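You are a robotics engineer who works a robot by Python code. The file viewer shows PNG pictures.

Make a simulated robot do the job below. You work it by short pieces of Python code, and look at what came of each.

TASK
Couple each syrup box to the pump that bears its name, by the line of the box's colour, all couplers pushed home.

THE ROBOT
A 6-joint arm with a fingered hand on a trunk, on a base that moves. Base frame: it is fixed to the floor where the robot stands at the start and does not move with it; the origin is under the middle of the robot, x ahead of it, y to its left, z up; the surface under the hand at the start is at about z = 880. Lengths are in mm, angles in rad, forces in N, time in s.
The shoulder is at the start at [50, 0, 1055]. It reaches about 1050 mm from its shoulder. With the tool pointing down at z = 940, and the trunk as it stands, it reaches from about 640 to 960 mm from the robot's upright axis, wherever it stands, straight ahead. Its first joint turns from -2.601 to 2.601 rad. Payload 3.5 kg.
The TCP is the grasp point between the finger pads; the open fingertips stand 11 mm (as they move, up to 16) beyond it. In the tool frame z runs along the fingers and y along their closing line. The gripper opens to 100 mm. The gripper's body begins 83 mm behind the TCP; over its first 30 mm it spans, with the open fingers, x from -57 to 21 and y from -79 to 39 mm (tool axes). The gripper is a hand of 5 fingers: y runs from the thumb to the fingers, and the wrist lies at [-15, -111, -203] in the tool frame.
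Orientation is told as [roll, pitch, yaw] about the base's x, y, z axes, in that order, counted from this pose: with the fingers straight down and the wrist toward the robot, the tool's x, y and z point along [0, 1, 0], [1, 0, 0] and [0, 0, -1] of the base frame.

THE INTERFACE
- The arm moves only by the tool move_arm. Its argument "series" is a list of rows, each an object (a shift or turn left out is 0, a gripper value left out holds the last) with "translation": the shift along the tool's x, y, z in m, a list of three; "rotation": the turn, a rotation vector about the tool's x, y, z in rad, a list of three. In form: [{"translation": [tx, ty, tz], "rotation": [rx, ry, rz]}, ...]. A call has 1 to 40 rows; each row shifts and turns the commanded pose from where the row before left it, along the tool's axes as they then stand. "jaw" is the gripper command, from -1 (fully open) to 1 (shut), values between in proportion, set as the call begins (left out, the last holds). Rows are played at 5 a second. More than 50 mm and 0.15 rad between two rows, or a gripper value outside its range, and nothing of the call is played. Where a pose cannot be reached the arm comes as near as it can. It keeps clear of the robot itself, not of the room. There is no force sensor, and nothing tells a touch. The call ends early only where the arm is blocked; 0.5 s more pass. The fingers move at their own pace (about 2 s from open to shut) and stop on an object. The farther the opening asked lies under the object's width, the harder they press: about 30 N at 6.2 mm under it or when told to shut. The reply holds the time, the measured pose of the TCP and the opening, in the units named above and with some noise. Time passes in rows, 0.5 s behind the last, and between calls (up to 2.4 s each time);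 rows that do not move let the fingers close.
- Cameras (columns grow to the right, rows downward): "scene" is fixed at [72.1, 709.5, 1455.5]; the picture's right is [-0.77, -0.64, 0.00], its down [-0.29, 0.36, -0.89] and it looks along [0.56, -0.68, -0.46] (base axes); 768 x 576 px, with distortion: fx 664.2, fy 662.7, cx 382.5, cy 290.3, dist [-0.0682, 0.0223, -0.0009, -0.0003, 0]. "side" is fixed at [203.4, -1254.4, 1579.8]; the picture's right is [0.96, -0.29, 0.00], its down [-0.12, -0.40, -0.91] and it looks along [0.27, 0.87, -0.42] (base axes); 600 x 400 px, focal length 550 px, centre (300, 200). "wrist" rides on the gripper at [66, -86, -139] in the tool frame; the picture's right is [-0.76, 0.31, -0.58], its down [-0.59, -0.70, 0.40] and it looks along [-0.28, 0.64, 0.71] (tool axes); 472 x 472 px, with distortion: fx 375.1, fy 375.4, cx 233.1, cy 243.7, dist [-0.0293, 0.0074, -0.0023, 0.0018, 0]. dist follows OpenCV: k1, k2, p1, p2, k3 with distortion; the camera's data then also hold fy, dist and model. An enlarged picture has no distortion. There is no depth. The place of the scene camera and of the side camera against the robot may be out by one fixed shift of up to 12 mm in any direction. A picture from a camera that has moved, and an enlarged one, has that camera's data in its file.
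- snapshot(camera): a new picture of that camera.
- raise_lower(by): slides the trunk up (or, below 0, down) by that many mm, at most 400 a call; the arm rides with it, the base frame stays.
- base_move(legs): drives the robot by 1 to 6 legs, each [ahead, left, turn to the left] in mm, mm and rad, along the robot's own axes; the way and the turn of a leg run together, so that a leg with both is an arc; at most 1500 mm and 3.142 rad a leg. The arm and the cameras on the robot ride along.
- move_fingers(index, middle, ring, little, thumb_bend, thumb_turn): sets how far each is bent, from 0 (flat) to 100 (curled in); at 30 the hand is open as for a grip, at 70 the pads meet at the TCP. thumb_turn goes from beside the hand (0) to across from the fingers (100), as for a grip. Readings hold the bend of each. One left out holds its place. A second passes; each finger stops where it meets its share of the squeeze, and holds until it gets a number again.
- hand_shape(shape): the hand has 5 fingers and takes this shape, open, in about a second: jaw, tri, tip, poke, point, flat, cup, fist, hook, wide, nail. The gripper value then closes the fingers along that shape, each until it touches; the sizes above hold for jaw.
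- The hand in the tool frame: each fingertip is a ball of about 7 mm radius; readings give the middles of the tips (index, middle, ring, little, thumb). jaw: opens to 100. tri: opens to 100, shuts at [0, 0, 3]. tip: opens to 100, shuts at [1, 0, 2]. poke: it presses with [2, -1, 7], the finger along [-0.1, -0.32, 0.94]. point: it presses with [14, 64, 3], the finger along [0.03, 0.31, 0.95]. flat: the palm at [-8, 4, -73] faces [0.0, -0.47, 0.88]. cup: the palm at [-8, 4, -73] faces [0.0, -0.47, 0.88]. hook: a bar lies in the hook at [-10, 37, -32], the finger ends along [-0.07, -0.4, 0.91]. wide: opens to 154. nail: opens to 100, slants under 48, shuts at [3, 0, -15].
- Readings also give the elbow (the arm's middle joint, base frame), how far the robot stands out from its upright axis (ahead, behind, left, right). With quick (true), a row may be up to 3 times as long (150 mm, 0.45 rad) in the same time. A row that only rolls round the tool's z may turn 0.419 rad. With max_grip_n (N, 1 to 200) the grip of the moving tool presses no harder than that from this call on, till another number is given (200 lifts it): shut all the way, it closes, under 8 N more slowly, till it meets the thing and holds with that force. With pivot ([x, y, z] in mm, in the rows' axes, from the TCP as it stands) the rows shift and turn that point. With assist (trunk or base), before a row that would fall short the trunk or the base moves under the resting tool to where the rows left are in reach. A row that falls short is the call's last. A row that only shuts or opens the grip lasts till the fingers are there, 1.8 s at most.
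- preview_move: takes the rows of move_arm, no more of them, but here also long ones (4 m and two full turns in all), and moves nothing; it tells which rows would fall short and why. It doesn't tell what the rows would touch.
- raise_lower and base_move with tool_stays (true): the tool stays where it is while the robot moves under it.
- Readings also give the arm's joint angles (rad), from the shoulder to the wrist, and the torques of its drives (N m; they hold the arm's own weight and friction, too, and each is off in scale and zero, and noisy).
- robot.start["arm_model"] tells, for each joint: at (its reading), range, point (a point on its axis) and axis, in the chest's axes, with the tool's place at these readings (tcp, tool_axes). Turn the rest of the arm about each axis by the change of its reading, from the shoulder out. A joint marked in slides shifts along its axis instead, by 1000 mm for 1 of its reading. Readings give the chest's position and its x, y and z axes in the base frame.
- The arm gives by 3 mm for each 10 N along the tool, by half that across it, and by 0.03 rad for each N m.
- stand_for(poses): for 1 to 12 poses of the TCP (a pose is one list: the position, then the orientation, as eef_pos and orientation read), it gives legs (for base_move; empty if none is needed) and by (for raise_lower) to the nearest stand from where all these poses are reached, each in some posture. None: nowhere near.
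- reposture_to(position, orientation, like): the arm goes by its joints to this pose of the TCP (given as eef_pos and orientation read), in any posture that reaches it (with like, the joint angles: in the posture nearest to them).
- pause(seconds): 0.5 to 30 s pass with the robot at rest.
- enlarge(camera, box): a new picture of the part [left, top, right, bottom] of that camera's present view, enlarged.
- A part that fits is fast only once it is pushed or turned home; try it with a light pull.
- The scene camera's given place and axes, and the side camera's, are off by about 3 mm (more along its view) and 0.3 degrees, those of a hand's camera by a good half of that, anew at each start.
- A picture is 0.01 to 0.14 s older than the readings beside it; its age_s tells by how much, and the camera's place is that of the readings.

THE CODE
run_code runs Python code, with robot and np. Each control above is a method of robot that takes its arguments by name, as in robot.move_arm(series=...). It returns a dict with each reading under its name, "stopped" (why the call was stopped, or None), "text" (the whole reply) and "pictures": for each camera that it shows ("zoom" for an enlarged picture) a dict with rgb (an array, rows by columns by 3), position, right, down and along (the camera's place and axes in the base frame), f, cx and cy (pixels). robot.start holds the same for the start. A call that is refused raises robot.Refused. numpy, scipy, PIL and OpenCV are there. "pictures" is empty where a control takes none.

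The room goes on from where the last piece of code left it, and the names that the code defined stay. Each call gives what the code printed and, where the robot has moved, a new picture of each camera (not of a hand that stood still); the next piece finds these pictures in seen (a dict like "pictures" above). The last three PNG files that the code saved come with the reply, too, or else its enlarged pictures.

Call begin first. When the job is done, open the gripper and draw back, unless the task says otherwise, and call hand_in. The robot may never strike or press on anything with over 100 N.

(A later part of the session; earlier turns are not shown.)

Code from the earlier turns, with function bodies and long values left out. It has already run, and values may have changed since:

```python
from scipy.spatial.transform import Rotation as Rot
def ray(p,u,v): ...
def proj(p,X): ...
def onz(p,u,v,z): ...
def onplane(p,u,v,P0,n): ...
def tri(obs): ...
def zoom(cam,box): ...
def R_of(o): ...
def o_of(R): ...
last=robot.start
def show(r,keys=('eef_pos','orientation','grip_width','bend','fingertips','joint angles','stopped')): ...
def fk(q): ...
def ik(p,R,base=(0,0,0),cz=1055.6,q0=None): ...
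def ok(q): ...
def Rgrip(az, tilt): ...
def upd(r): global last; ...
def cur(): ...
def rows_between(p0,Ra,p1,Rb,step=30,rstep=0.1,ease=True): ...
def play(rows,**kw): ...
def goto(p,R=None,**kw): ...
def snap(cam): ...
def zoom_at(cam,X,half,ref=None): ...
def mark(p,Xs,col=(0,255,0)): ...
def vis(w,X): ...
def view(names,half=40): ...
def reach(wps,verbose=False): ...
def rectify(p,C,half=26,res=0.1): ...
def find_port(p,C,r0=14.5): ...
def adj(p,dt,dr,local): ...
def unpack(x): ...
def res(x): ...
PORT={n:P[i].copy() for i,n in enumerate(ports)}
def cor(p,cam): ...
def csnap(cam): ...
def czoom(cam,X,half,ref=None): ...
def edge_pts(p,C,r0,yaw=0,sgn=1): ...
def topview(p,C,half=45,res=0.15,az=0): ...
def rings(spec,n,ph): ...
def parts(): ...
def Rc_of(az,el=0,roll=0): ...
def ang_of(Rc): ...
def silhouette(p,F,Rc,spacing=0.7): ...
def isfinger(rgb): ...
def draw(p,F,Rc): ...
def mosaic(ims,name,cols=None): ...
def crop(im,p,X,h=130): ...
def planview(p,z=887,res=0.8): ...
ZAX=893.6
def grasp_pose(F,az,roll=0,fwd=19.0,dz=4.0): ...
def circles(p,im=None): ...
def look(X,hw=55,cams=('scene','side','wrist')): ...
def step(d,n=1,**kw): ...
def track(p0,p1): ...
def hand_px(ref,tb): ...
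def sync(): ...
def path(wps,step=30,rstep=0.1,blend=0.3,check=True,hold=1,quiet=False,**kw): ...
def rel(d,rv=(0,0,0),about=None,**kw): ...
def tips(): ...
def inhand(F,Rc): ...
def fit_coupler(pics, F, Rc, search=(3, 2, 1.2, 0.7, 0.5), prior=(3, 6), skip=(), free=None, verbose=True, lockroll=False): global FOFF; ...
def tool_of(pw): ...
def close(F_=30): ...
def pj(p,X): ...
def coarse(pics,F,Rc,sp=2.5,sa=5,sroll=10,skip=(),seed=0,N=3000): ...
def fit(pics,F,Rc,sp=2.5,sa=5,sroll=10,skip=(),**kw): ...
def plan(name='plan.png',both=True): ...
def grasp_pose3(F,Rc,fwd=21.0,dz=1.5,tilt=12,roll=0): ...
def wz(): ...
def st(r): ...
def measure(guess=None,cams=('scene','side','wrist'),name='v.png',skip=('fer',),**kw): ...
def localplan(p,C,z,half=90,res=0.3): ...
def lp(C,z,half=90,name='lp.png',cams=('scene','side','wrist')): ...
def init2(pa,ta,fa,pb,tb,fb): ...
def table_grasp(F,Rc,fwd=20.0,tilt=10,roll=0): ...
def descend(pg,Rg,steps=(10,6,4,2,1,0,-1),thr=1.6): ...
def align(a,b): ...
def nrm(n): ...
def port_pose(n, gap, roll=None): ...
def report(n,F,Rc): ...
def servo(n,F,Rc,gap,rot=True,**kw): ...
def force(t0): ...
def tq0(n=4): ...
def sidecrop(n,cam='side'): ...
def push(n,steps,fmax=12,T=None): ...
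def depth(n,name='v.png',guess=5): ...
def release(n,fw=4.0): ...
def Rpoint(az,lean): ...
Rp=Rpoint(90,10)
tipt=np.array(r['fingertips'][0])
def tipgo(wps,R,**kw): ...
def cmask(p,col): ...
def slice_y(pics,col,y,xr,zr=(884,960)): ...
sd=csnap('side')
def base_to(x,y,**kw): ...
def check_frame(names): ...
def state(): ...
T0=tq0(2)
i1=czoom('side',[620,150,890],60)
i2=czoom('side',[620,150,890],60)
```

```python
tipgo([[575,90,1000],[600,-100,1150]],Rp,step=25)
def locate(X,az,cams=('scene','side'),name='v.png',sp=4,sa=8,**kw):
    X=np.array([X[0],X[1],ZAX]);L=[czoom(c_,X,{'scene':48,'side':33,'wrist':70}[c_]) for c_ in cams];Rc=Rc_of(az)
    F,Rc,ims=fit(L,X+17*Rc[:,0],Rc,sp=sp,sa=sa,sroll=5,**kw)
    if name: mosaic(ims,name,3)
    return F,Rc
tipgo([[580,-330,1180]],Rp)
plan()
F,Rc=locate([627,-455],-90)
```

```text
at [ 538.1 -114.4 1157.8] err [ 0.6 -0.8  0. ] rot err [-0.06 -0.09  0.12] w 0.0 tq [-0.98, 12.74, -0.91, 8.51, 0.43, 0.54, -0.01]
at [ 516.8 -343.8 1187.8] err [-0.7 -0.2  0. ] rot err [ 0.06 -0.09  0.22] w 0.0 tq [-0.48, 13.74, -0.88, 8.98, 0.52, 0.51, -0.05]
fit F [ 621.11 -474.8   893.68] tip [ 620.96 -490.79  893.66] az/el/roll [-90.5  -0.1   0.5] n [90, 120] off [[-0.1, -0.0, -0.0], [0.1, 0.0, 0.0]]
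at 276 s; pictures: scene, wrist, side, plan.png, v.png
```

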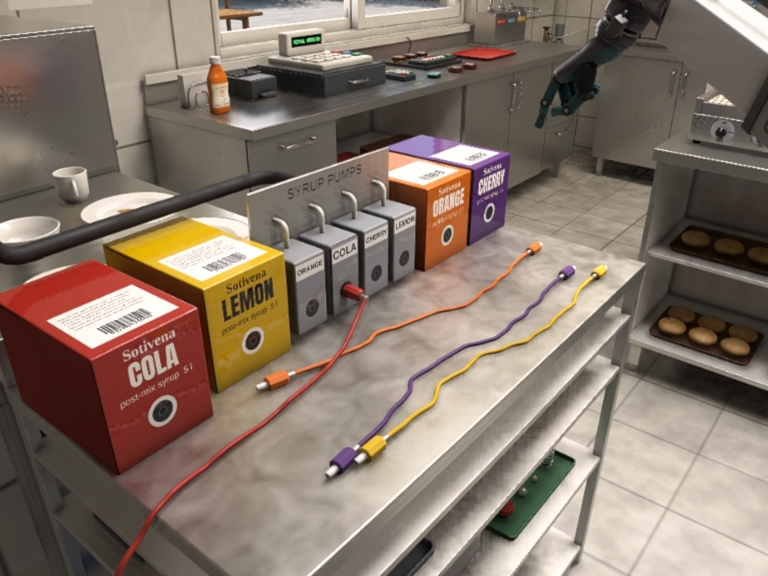

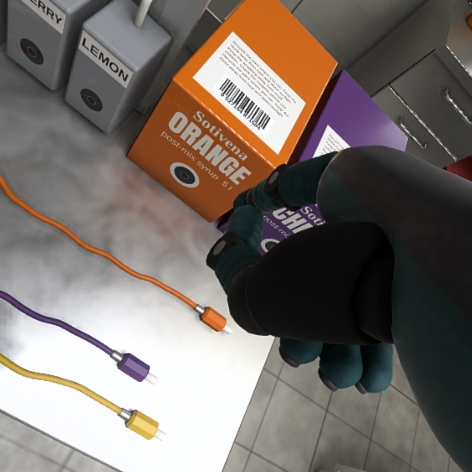

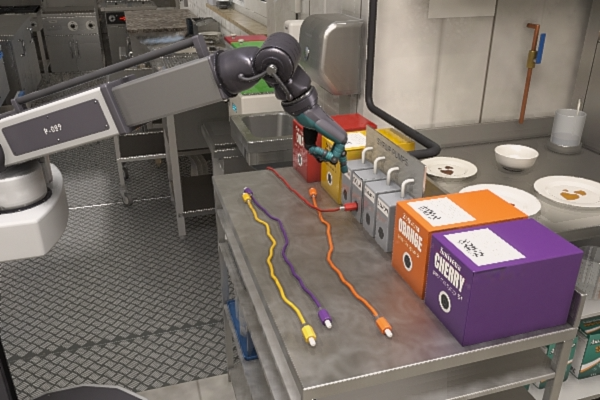

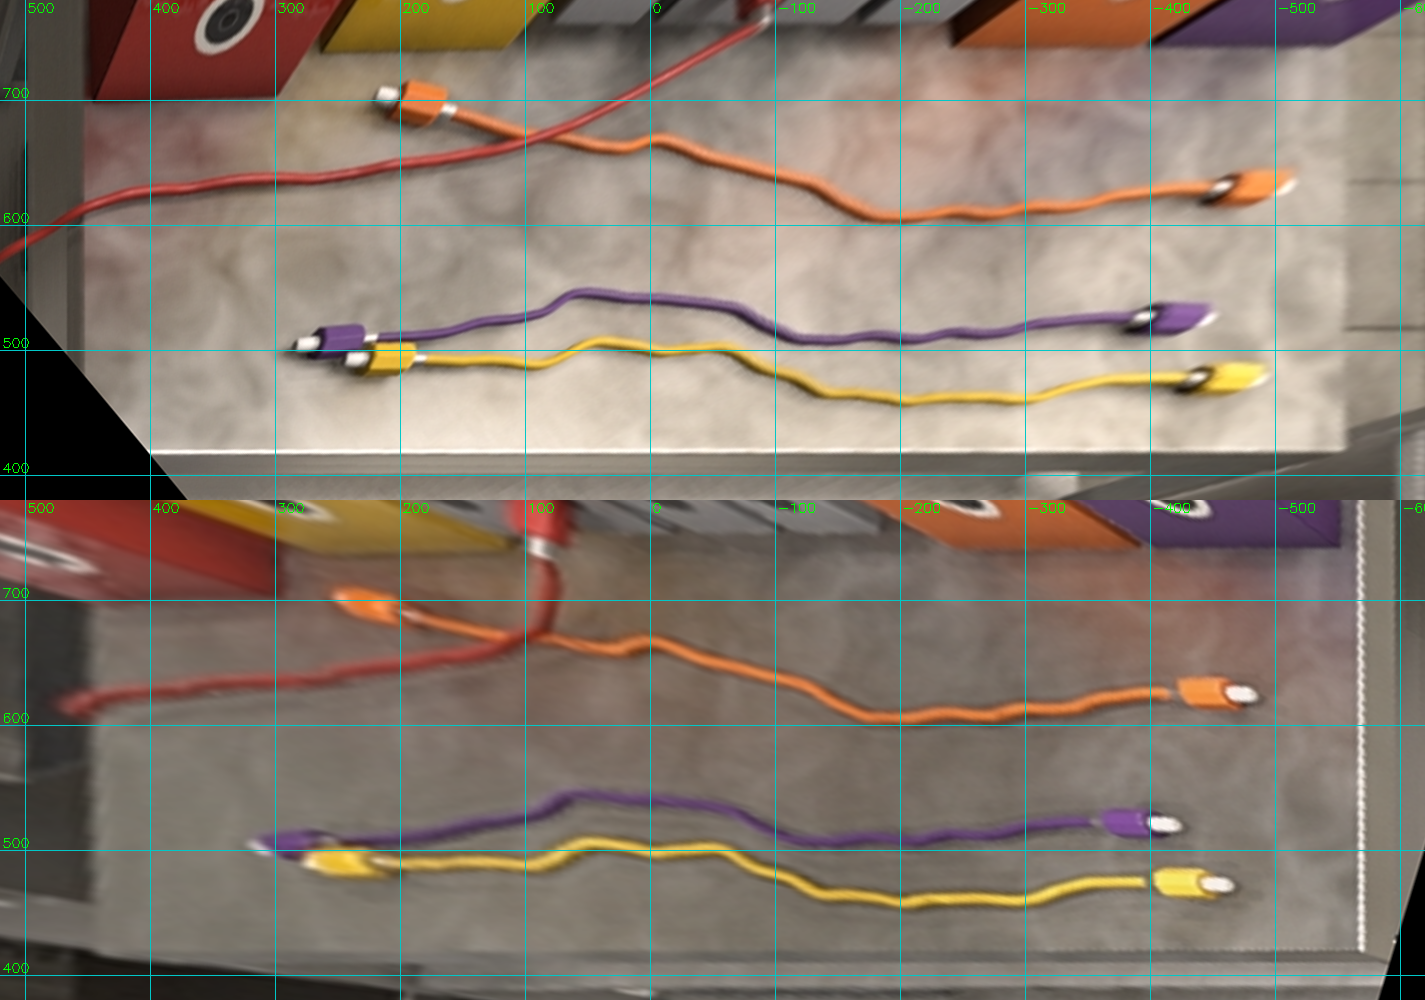

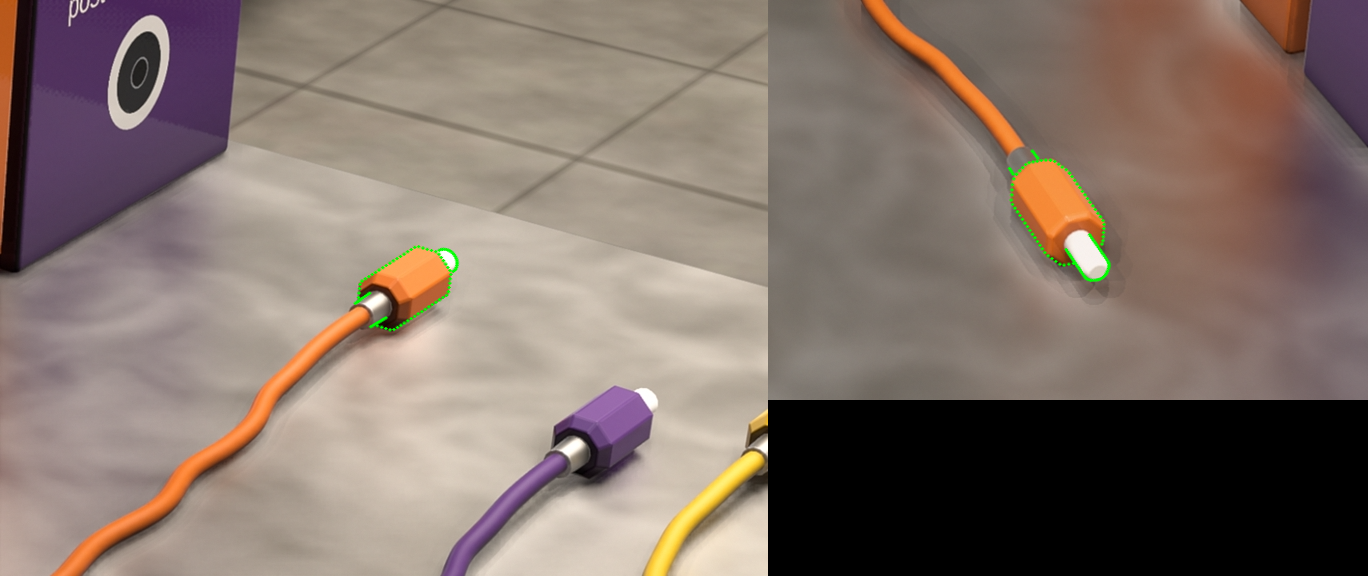

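```python
def swing(F,Rc,az_to,R=None,r_=43,z=892.0):
    R=Rp if R is None else R
    az=ang_of(Rc)[0];E=F-45.3*Rc[:,0];off=np.degrees(np.arcsin(17/r_))
    angs=np.linspace(az-off-14,az_to-off,8)
    P_=[np.array([E[0]+r_*np.cos(np.radians(a_)),E[1]+r_*np.sin(np.radians(a_)),z]) for a_ in angs]
    print('reach',reach([(p_-R@tipt,R) for p_ in [P_[0]+[0,0,60]]+P_]))
    tipgo([P_[0]+[0,0,60],P_[0]+[0,0,12]],R,step=25);tipgo([P_[0]],R,step=4)
    tipgo(P_[1:],R,step=9)
    back=(P_[-2]-P_[-1]);tipgo([P_[-1]+back/np.linalg.norm(back)*5,P_[-1]+back+[0,0,70]],R,step=15)
Rp2=Rpoint(75,10)
swing(F,Rc,-20,Rp2)
tipgo([[560,-330,1150]],Rp2)
a=czoom('scene',[640,-440,893],48);b=czoom('side',[640,-440,893],33);mosaic([a,b],'v.png')
```

```text
reach 0.25
at [ 531.6 -460.7  909. ] err [ 0.3 -0.3 -2.8] rot err [ 0.25  0.08 -0.22] w 0.0 tq [-0.33, 16.48, -0.78, -2.67, 0.51, 0.49, 0.06]
at [ 531.4 -460.2  899.4] err [ 0.1  0.2 -0.4] rot err [ 0.25  0.08 -0.22] w 0.0 tq [0.22, 17.02, -1.27, -2.74, 0.46, 0.44, -0.04]
at [ 587.8 -456.1  899.7] err [-1.1 -0.2 -0.1] rot err [ 0.15  0.11 -0.2 ] w 0.0 tq [-0.72, 17.68, -1.13, -3.13, 0.55, 0.51, 0.09]
at [ 581.  -462.6  969.3] err [-1.1 -0.8 -0.5] rot err [ 0.25  0.08 -0.22] w 0.0 tq [-0.25, 17.02, -0.7, 0.52, 0.56, 0.48, 0.08]
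at [ 495.4 -327.7 1158.6] err [-0.7 -0.7  0.8] rot err [-0.07 -0.25  0.27] w 0.0 tq [-0.03, 13.74, -0.48, 8.85, 0.56, 0.38, 0.0]
at 291 s; pictures: scene, wrist, side, v.png
```

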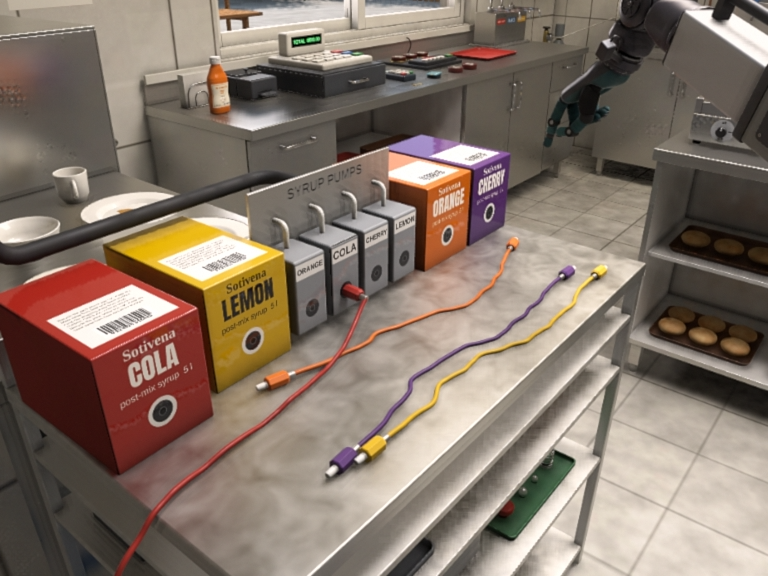

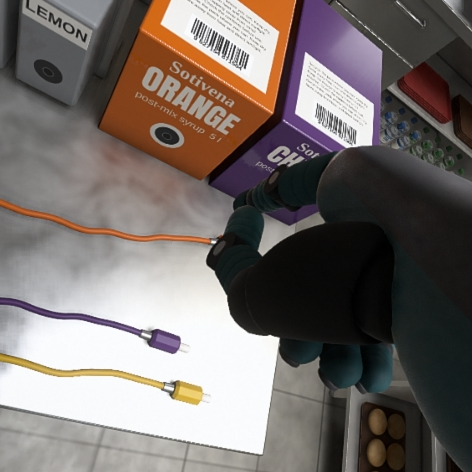

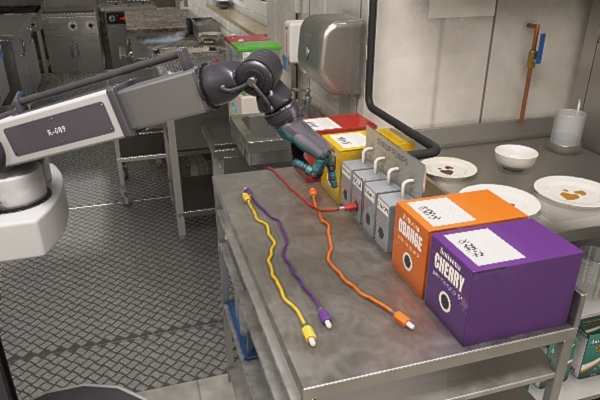

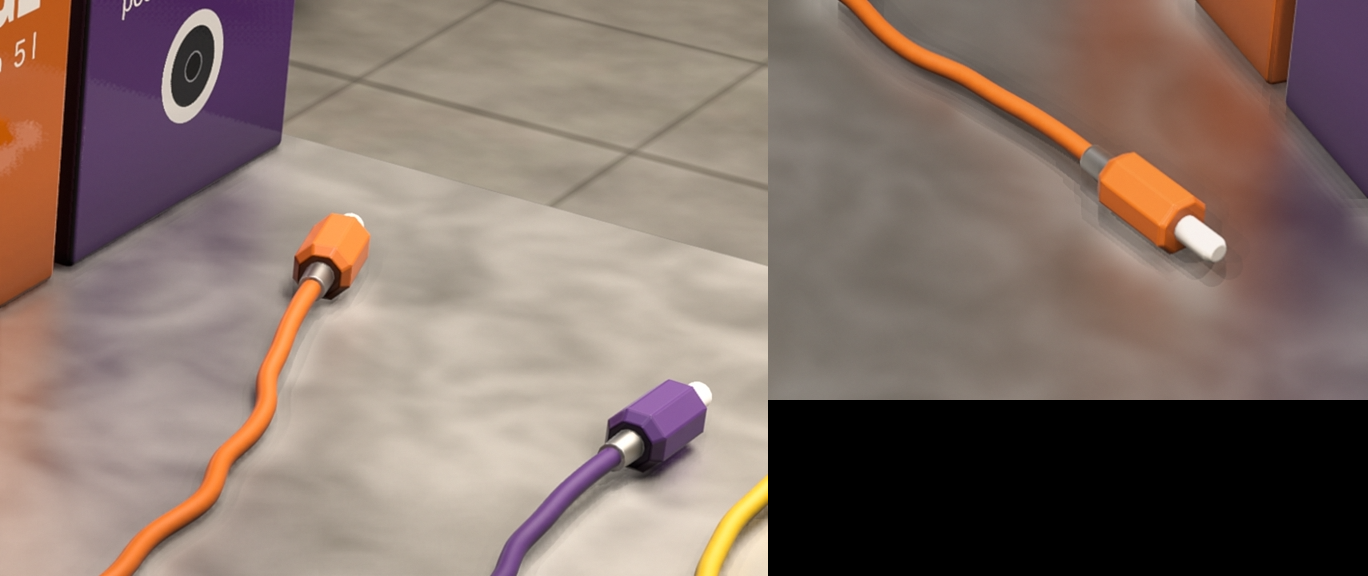

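```python
tipgo([[640,0,1120],[700,163,1000],[703,163,920]],Rp)
tipgo([[703,163,891.5]],Rp,step=8,hold=2)
tipgo([[680,161,891.5],[657,160,891.5]],Rp,step=5)
tipgo([[661,158,895],[665,158,960],[620,100,1150]],Rp,step=20)
tipgo([[580,-330,1180]],Rp)
a=czoom('scene',[665,170,893],48);b=czoom('side',[665,170,893],33);mosaic([a,b],'v.png')
```

```text
at [636.7 148.2 924.8] err [-3.8 -1.2 -3. ] rot err [-0.34 -0.09  0.23] w 0.0 tq [-0.06, 15.12, -0.82, -1.87, 0.19, 0.53, 0.07]
at [640.  150.2 898.9] err [-0.5  0.8 -0.4] rot err [-0.34 -0.09  0.23] w 0.0 tq [-0.31, 15.6, -0.5, -2.64, 0.15, 0.59, 0.02]
at [594.8 147.5 898.6] err [ 0.3  1.1 -0.7] rot err [0.06 0.2  0.16] w 0.0 tq [-0.45, 14.5, -1.21, -2.94, 0.17, 0.41, 0.03]
at [ 556.1   86.5 1156.9] err [-1.4  0.1 -0.9] rot err [ 0.17 -0.03 -0.03] w 93.1 tq [-0.59, 12.63, -0.88, 8.71, 0.26, 0.51, 0.07]
at [ 518.8 -344.9 1184.6] err [ 1.3 -1.3 -3.2] rot err [ 0.17 -0.03 -0.14] w 93.1 tq [-0.66, 14.44, -0.62, 9.08, 0.65, 0.35, -0.01]
at 312 s; pictures: scene, wrist, side, v.png
```

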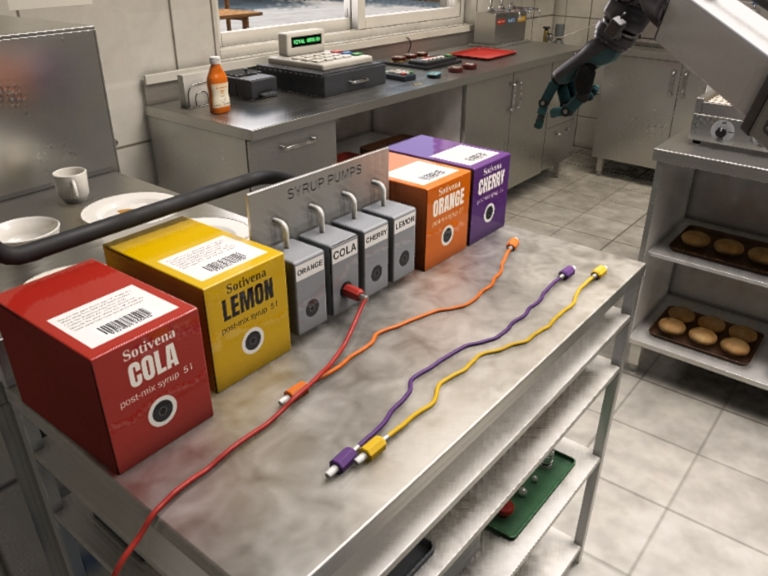

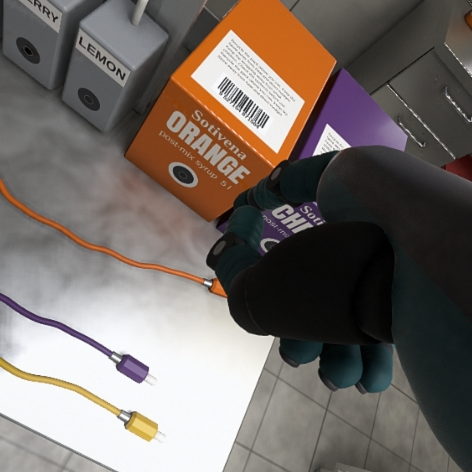

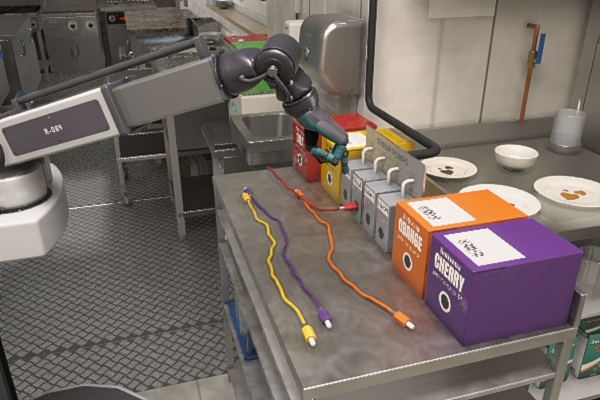

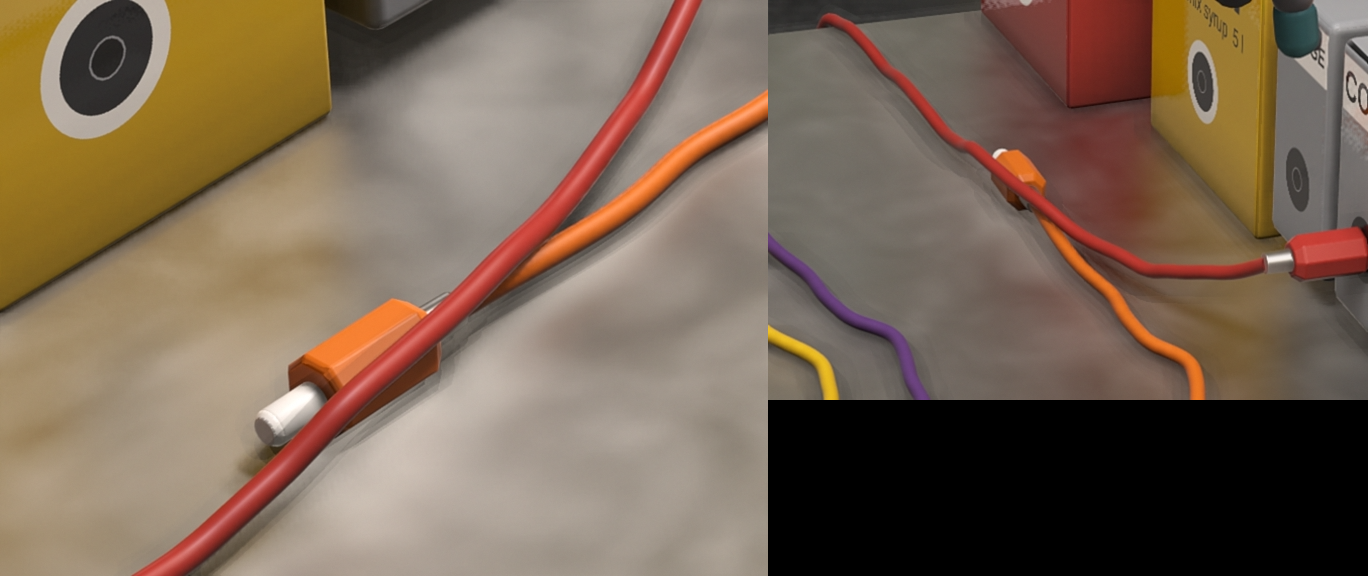

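```python
tipgo([[600,100,1120],[590,425,1000]],Rp)
w=csnap('wrist');a=czoom('scene',[620,400,890],60)
pp=[(p,cmask(p,'red')) for p in (a,w)]
for y in (380,400,420,440): print(slice_y(pp,'red',y,(580,690)))
mosaic([w,a],'v.png')
```

```text
at [ 529.   412.1 1008.4] err [1.5 0.7 0.6] rot err [ 0.17 -0.03 -0.14] w 93.1 tq [-0.47, 15.83, -0.76, 1.36, -0.01, 0.43, -0.1]
(array([580., 380., 884.]), np.float64(0.0))
(array([689.5, 400. , 911.5]), np.float64(12.9))
(array([689.5, 420. , 904.5]), np.float64(16.0))
(array([689.5, 440. , 903. ]), np.float64(16.0))
at 320 s; pictures: scene, wrist, side, v.png
```

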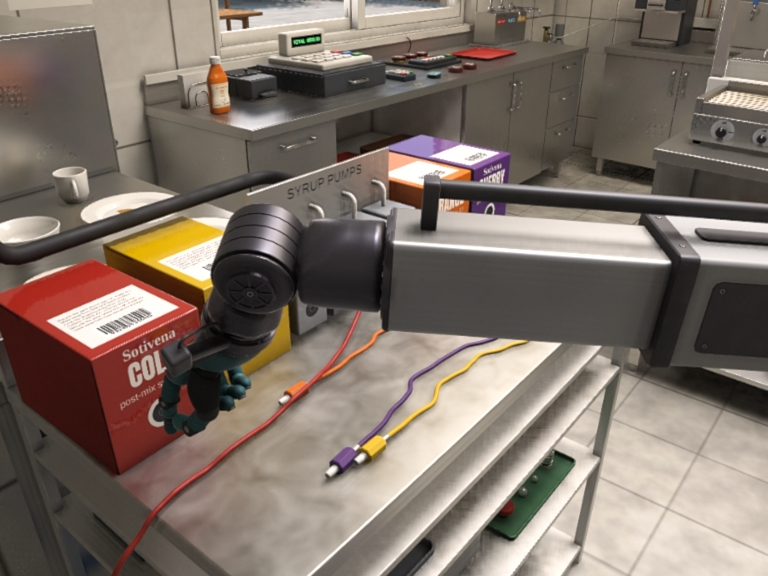

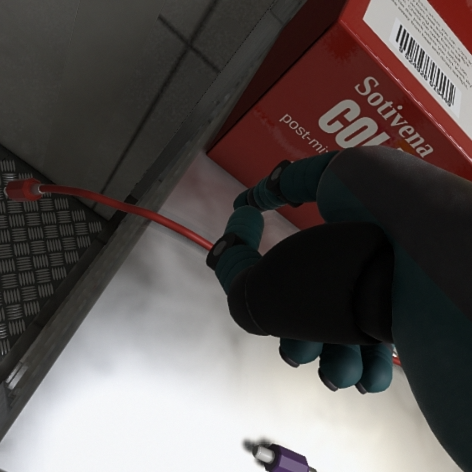

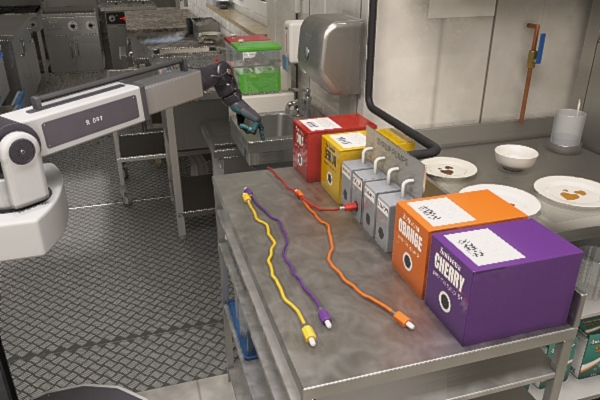

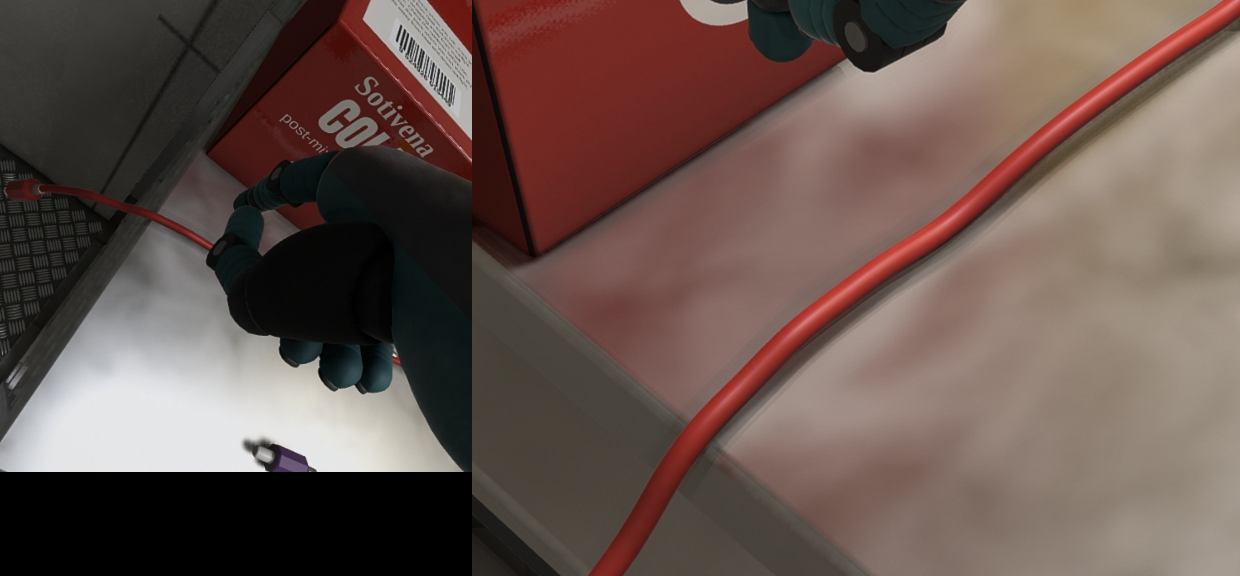

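```python
print(onz(a,712-472,425,888))
tipgo([[594,430,920],[594,430,897]],Rp,step=20)
tipgo([[594,430,891]],Rp,step=3,hold=2);tipgo([[594,430,889.8]],Rp,step=3,hold=2)
tipgo([[640,430,889.8]],Rp,step=6);i1=czoom('side',[650,320,890],45)
tipgo([[676,430,889.8]],Rp,step=6);i2=czoom('side',[650,320,890],45)
tipgo([[668,430,893],[650,425,960],[620,200,1150]],Rp,step=20)
tipgo([[580,-330,1180]],Rp)
a=czoom('scene',[650,190,893],48);b=czoom('side',[650,190,893],33);mosaic([i1,i2,a,b],'v.png',2)
```

```text
[611.065 450.336 888.   ]
at [531.7 414.5 904.1] err [ 0.2 -1.9 -0.7] rot err [ 0.17 -0.03 -0.14] w 93.1 tq [-0.04, 15.82, -1.12, -2.72, -0.03, 0.42, -0.05]
at [533.  416.2 898.3] err [ 1.5 -0.2 -0.5] rot err [ 0.17 -0.03 -0.14] w 93.1 tq [-1.03, 15.08, -1.04, -3.45, -0.1, 0.46, 0.06]
at [532.4 415.6 895.9] err [ 0.9 -0.8 -1.7] rot err [ 0.17 -0.03 -0.14] w 93.1 tq [-0.54, 15.68, -1.29, -2.29, -0.13, 0.34, 0.08]
at [576.3 416.6 897.6] err [-1.2  0.2  0. ] rot err [ 0.17 -0.03 -0.03] w 93.1 tq [-0.13, 15.79, -1.26, -2.37, -0.21, 0.49, 0.1]
at [613.2 416.7 898.3] err [-0.3  0.3  0.7] rot err [ 0.17 -0.03 -0.03] w 93.1 tq [-0.75, 17.09, -0.8, -2.99, -0.17, 0.55, 0.04]
at [ 556.4  189.3 1157.4] err [-1.1  2.9 -0.4] rot err [-0.28  0.14  0.05] w 93.1 tq [-0.43, 13.12, -0.83, 8.69, 0.03, 0.52, 0.1]
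at [ 518.3 -342.7 1189.8] err [0.8 0.9 2. ] rot err [-0.28  0.14 -0.06] w 93.1 tq [-0.8, 14.85, -1.04, 9.18, 0.6, 0.46, -0.01]
at 339 s; pictures: scene, wrist, side, v.png
```

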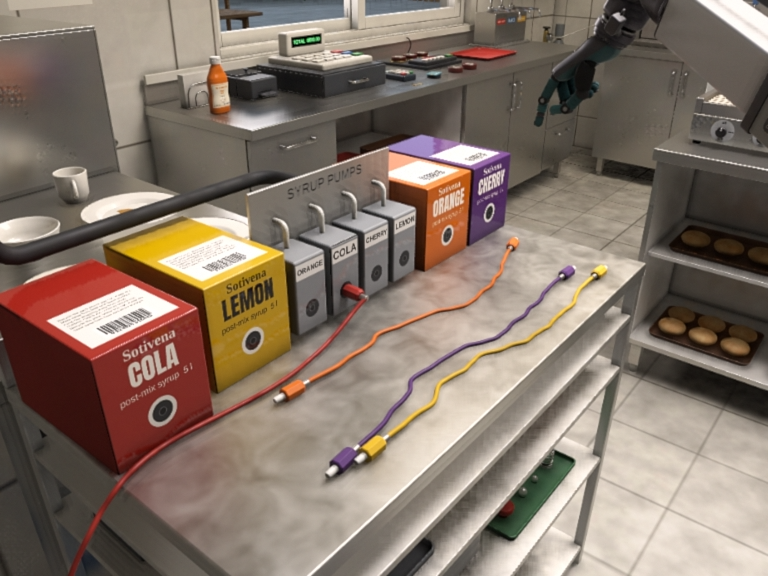

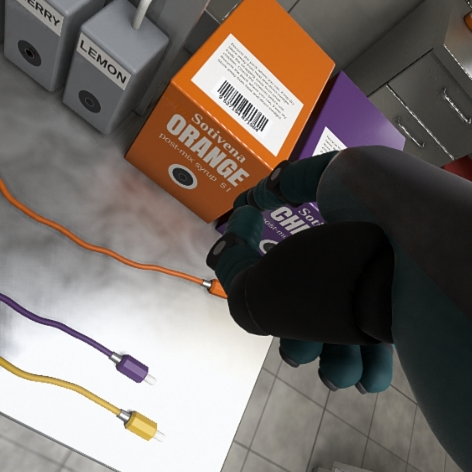

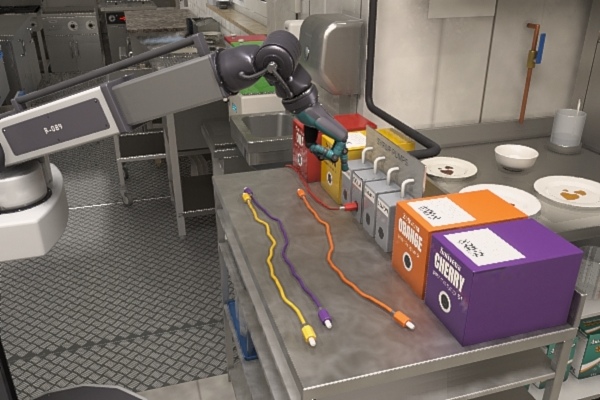

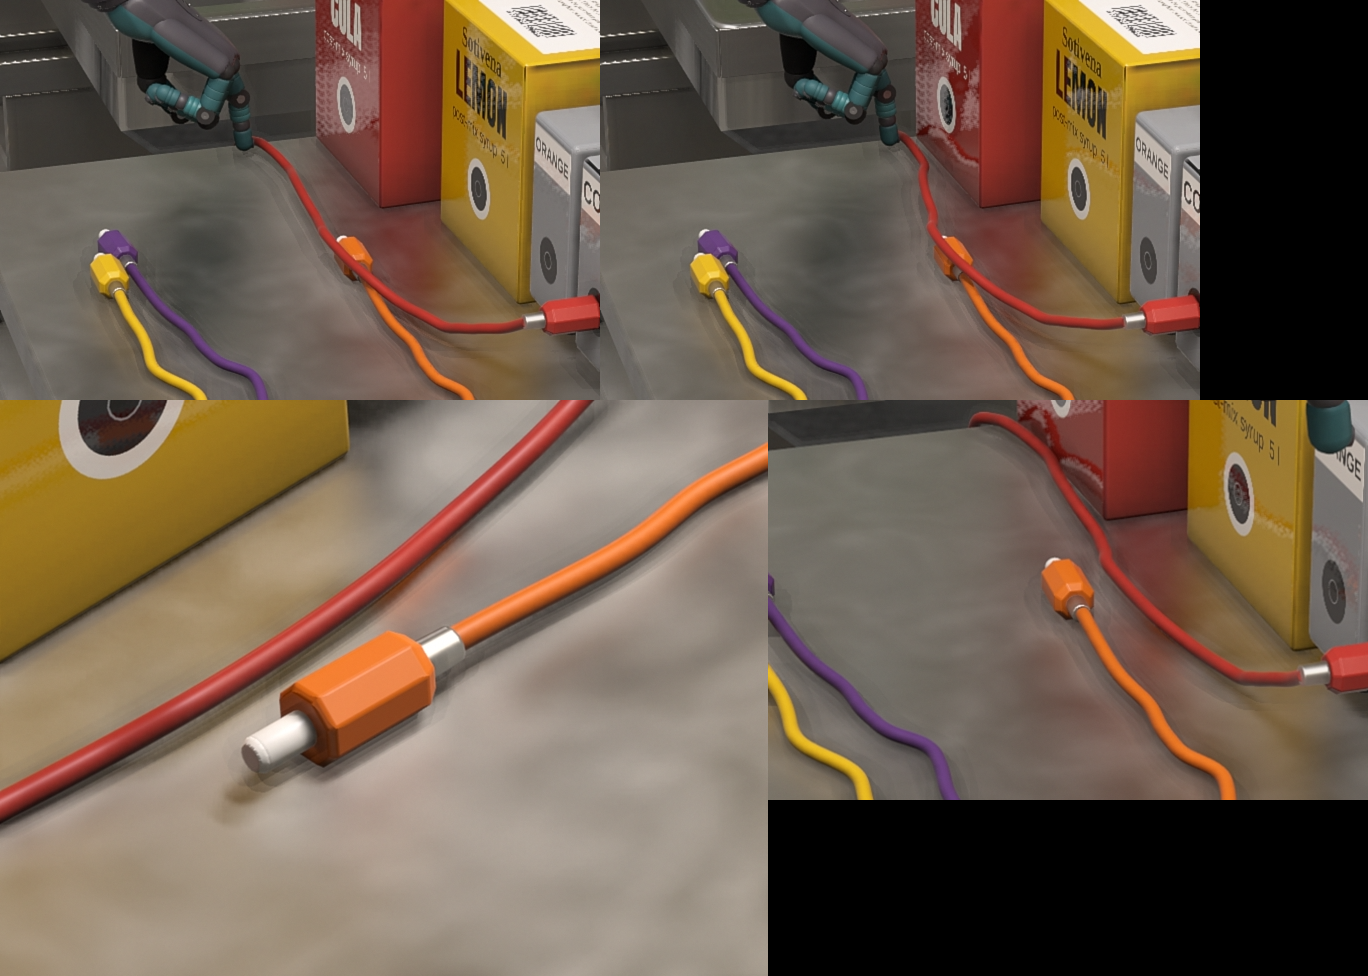

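```python
F,Rc=locate([648,192],88,name=None)
mosaic([localplan(a,[660,170],890,60,0.2),localplan(b,[660,170],890,60,0.2)],'lp.png')
E=F-41*Rc[:,0];print(E)
```

```text
fit F [653.9  213.65 893.74] tip [655.05 229.6  893.7 ] az/el/roll [85.9 -0.1 -0.1] n [145, 84] off [[-0.1, 0.0, -0.0], [0.1, -0.0, 0.0]]
[650.966 172.75  893.843]
at 339 s; pictures: lp.png
```

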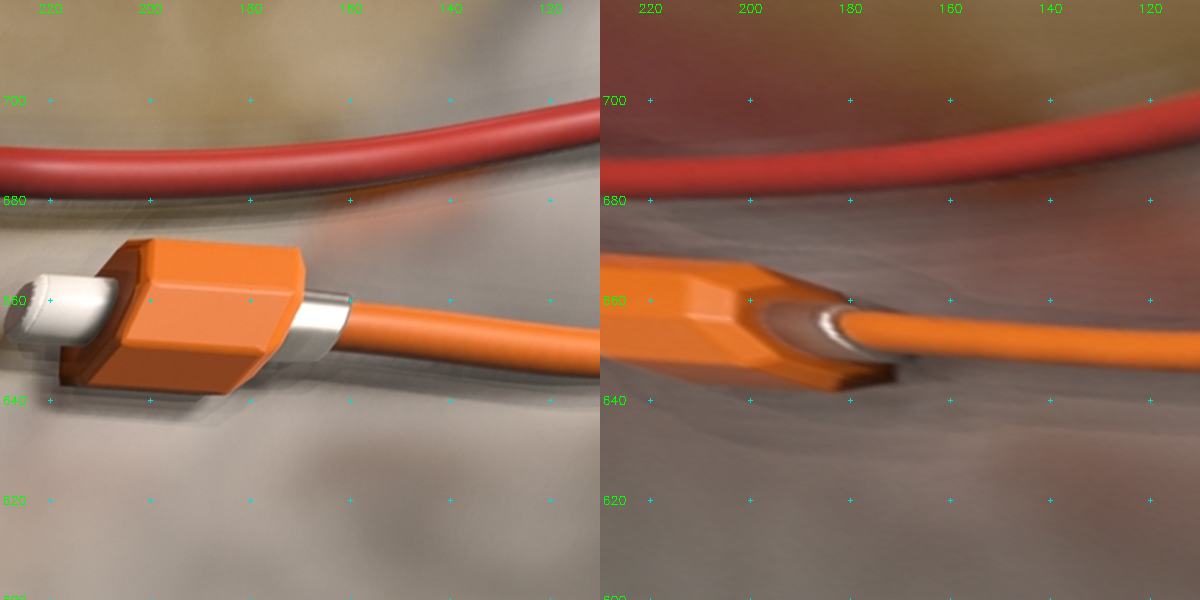

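```python
tipgo([[640,0,1120],[668,163,1000],[668,163,925]],Rp)
tipgo([[668,163,908]],Rp,step=6);tipgo([[668,163,891.5]],Rp,step=5,hold=2)
tipgo([[634,162,891.5]],Rp,step=5)
tipgo([[639,162,895],[642,162,960],[640,162,1000]],Rp,step=20)
r=upd(robot.hand_shape(shape='tri'));r=upd(robot.move_arm(series=[{}]*3,jaw=0.33,max_grip_n=15))
goto([620,190,960],Rgrip(92,10))
F,Rc=locate([620,196],92,cams=('scene','side','wrist'))
```

```text
at [605.3 150.3 932.5] err [-0.2  0.9 -0.3] rot err [-0.28  0.14 -0.06] w 93.1 tq [-0.67, 14.0, -0.62, -1.41, 0.12, 0.49, 0.09]
at [604.5 148.2 915.6] err [-1.  -1.2 -0.2] rot err [-0.28  0.14 -0.06] w 93.1 tq [-0.66, 13.78, -0.88, -2.27, 0.14, 0.57, 0.03]
at [606.2 149.9 900.5] err [0.7 0.5 1.2] rot err [-0.28  0.14 -0.06] w 93.1 tq [0.07, 14.53, -0.81, -2.65, 0.1, 0.55, 0.08]
at [571.7 146.6 899.7] err [ 0.2 -1.8  0.4] rot err [-0.28  0.03 -0.06] w 93.1 tq [0.25, 13.53, -0.85, -3.11, 0.17, 0.44, 0.01]
at [ 577.3  149.5 1007.4] err [-0.2  1.1 -0.4] rot err [ 0.23  0.03 -0.1 ] w 93.1 tq [-0.1, 13.8, -1.18, 2.13, 0.12, 0.46, 0.03]
at [620.3 189.8 960.7] err [ 0.3 -0.2  0.7] rot err [-0.04  0.17  0.06] w 33.3 tq [-0.06, 13.48, -1.53, -1.18, 0.24, 0.86, 0.11]
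fit F [619.2  213.11 893.68] tip [618.36 229.09 893.6 ] az/el/roll [93.  -0.3 -0.1] n [138, 88, 124] off [[-0.1, -0.0, -0.1], [0.2, -0.0, -0.0], [-0.3, 0.7, 1.1]]
at 359 s; pictures: scene, wrist, side, v.png
```

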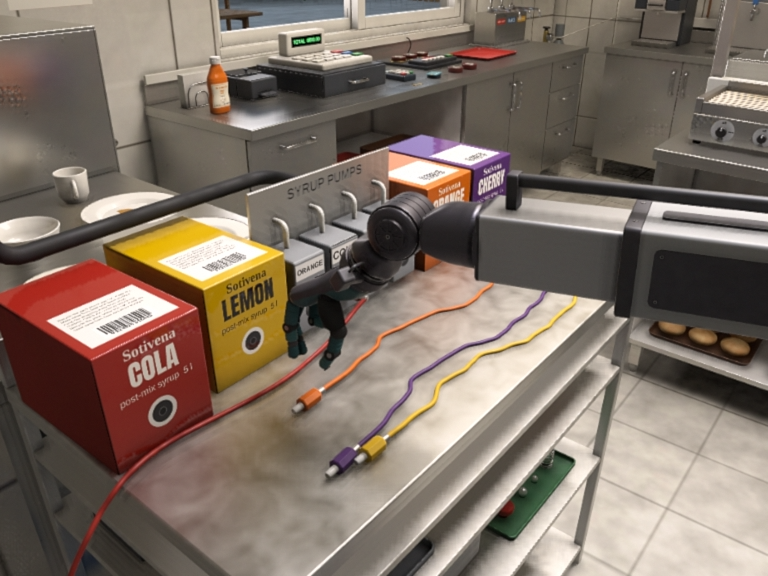

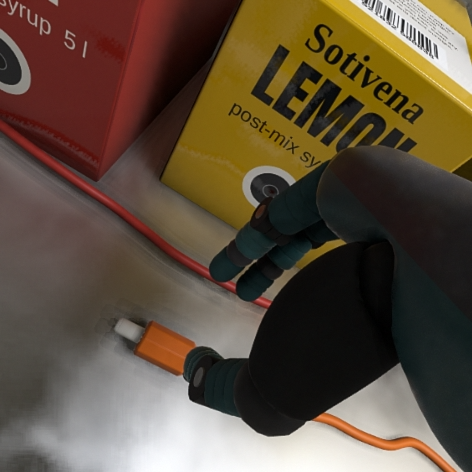

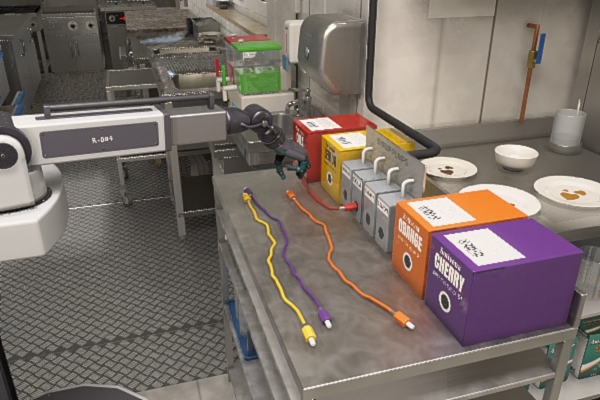

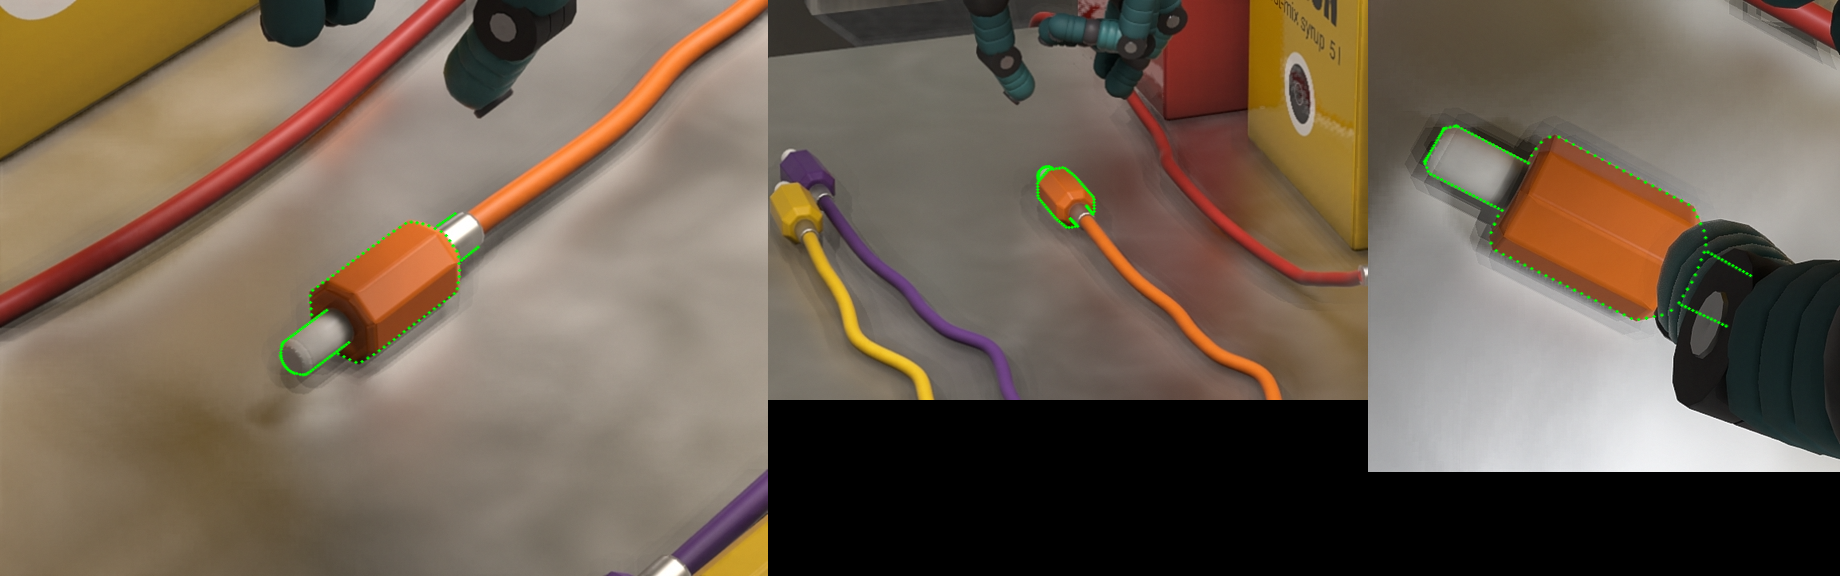

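```python
def pick(F,Rc,tilt=12,roll=0,fwd=21.0,jaw=0.33,gf=15,lift=15,cams=('scene','side','wrist')):
    pg,Rg=table_grasp(F,Rc,fwd,tilt,roll)
    path([(pg+[0,0,35],Rg),(pg+[0,0,16],Rg)],step=15,jaw=jaw)
    descend(pg,Rg,steps=(9,5,3,1.5,0.5,-0.5,-1.5))
    seqi=[wz()]
    upd(robot.move_arm(series=[{}]*2,jaw=0.54,max_grip_n=8))
    r=upd(robot.move_arm(series=[{}]*3,jaw=1,max_grip_n=9));st(r);seqi.append(wz())
    r=upd(robot.move_arm(series=[{}]*3,jaw=1,max_grip_n=gf));st(r);seqi.append(wz())
    rel([0,0,lift],step=4);st(last);seqi.append(wz())
    mosaic(seqi,'v2.png',4)
    return measure([np.array([fwd,-1.5,4.5]),(Rc_of(0,0,roll)@Rgrip(0,tilt)).T],cams=cams)
F,Rc,L=pick(F,Rc)
```

```text
at [620.1 193.5 910.4] err [-0.2  1.4 -0.7] rot err [ 0.09 -0.05  0.08] w 33.3 tq [-0.39, 14.19, -0.65, -3.65, 0.38, 0.84, 0.03]
9 [620.3, 190.3, 903.9] [-0.57 13.99 -1.33 -3.48  0.28  0.73  0.02]
5 [620.0, 191.4, 900.5] [-0.21 13.79 -1.01 -4.64  0.34  0.7   0.05]
3 [619.9, 193.1, 897.8] [-0.72 14.11 -0.98 -3.71  0.33  0.81  0.01]
1.5 [619.9, 193.0, 895.9] [-0.61 14.8  -0.7  -4.67  0.41  0.7   0.05]
0.5 [619.0, 192.5, 896.2] [-0.6  14.55 -0.79 -4.24  0.37  0.73  0.08]
-0.5 [619.8, 192.5, 895.1] [-0.46 13.76 -0.52 -4.64  0.31  0.83  0.03]
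-1.5 [619.2, 192.6, 894.7] [-0.54 14.18 -0.7  -3.71  0.39  0.66  0.02]
368.9 w 16.6 [[7.6, 15.9, 4.9], [-8.5, 14.3, 4.0]] [-0.3, -15.3, 2.6] [64.0, 63.0, 97.0, 100.0, 64.0, 100.0]
369.9 w 15.7 [[9.1, 14.6, 3.1], [-8.5, 14.3, 4.0]] [-0.3, -15.3, 2.6] [65.0, 63.0, 100.0, 100.0, 65.0, 100.0]
at [619.5 193.  908.9] err [-0.8  0.9  0.3] rot err [ 0.09 -0.05  0.08] w 15.7 tq [-0.22, 14.03, -0.99, -3.79, 0.35, 0.67, 0.0]
371.5 w 15.7 [[9.1, 14.6, 3.1], [-8.5, 14.3, 4.0]] [-0.3, -15.3, 2.6] [65.0, 63.0, 100.0, 100.0, 65.0, 100.0]
fit F [617.65 211.91 909.02] tip [617.29 227.9  909.35] az/el/roll [91.3  1.2  8.1] n [105, 56, 113] off [[-0.1, -0.0, -0.1], [0.1, -0.0, 0.0], [0.2, 0.2, 1.2]]
in hand [19.4  0.6  4. ] tilt 11.0 side 1.7
at 372 s; pictures: scene, wrist, side, v2.png, v.png
```

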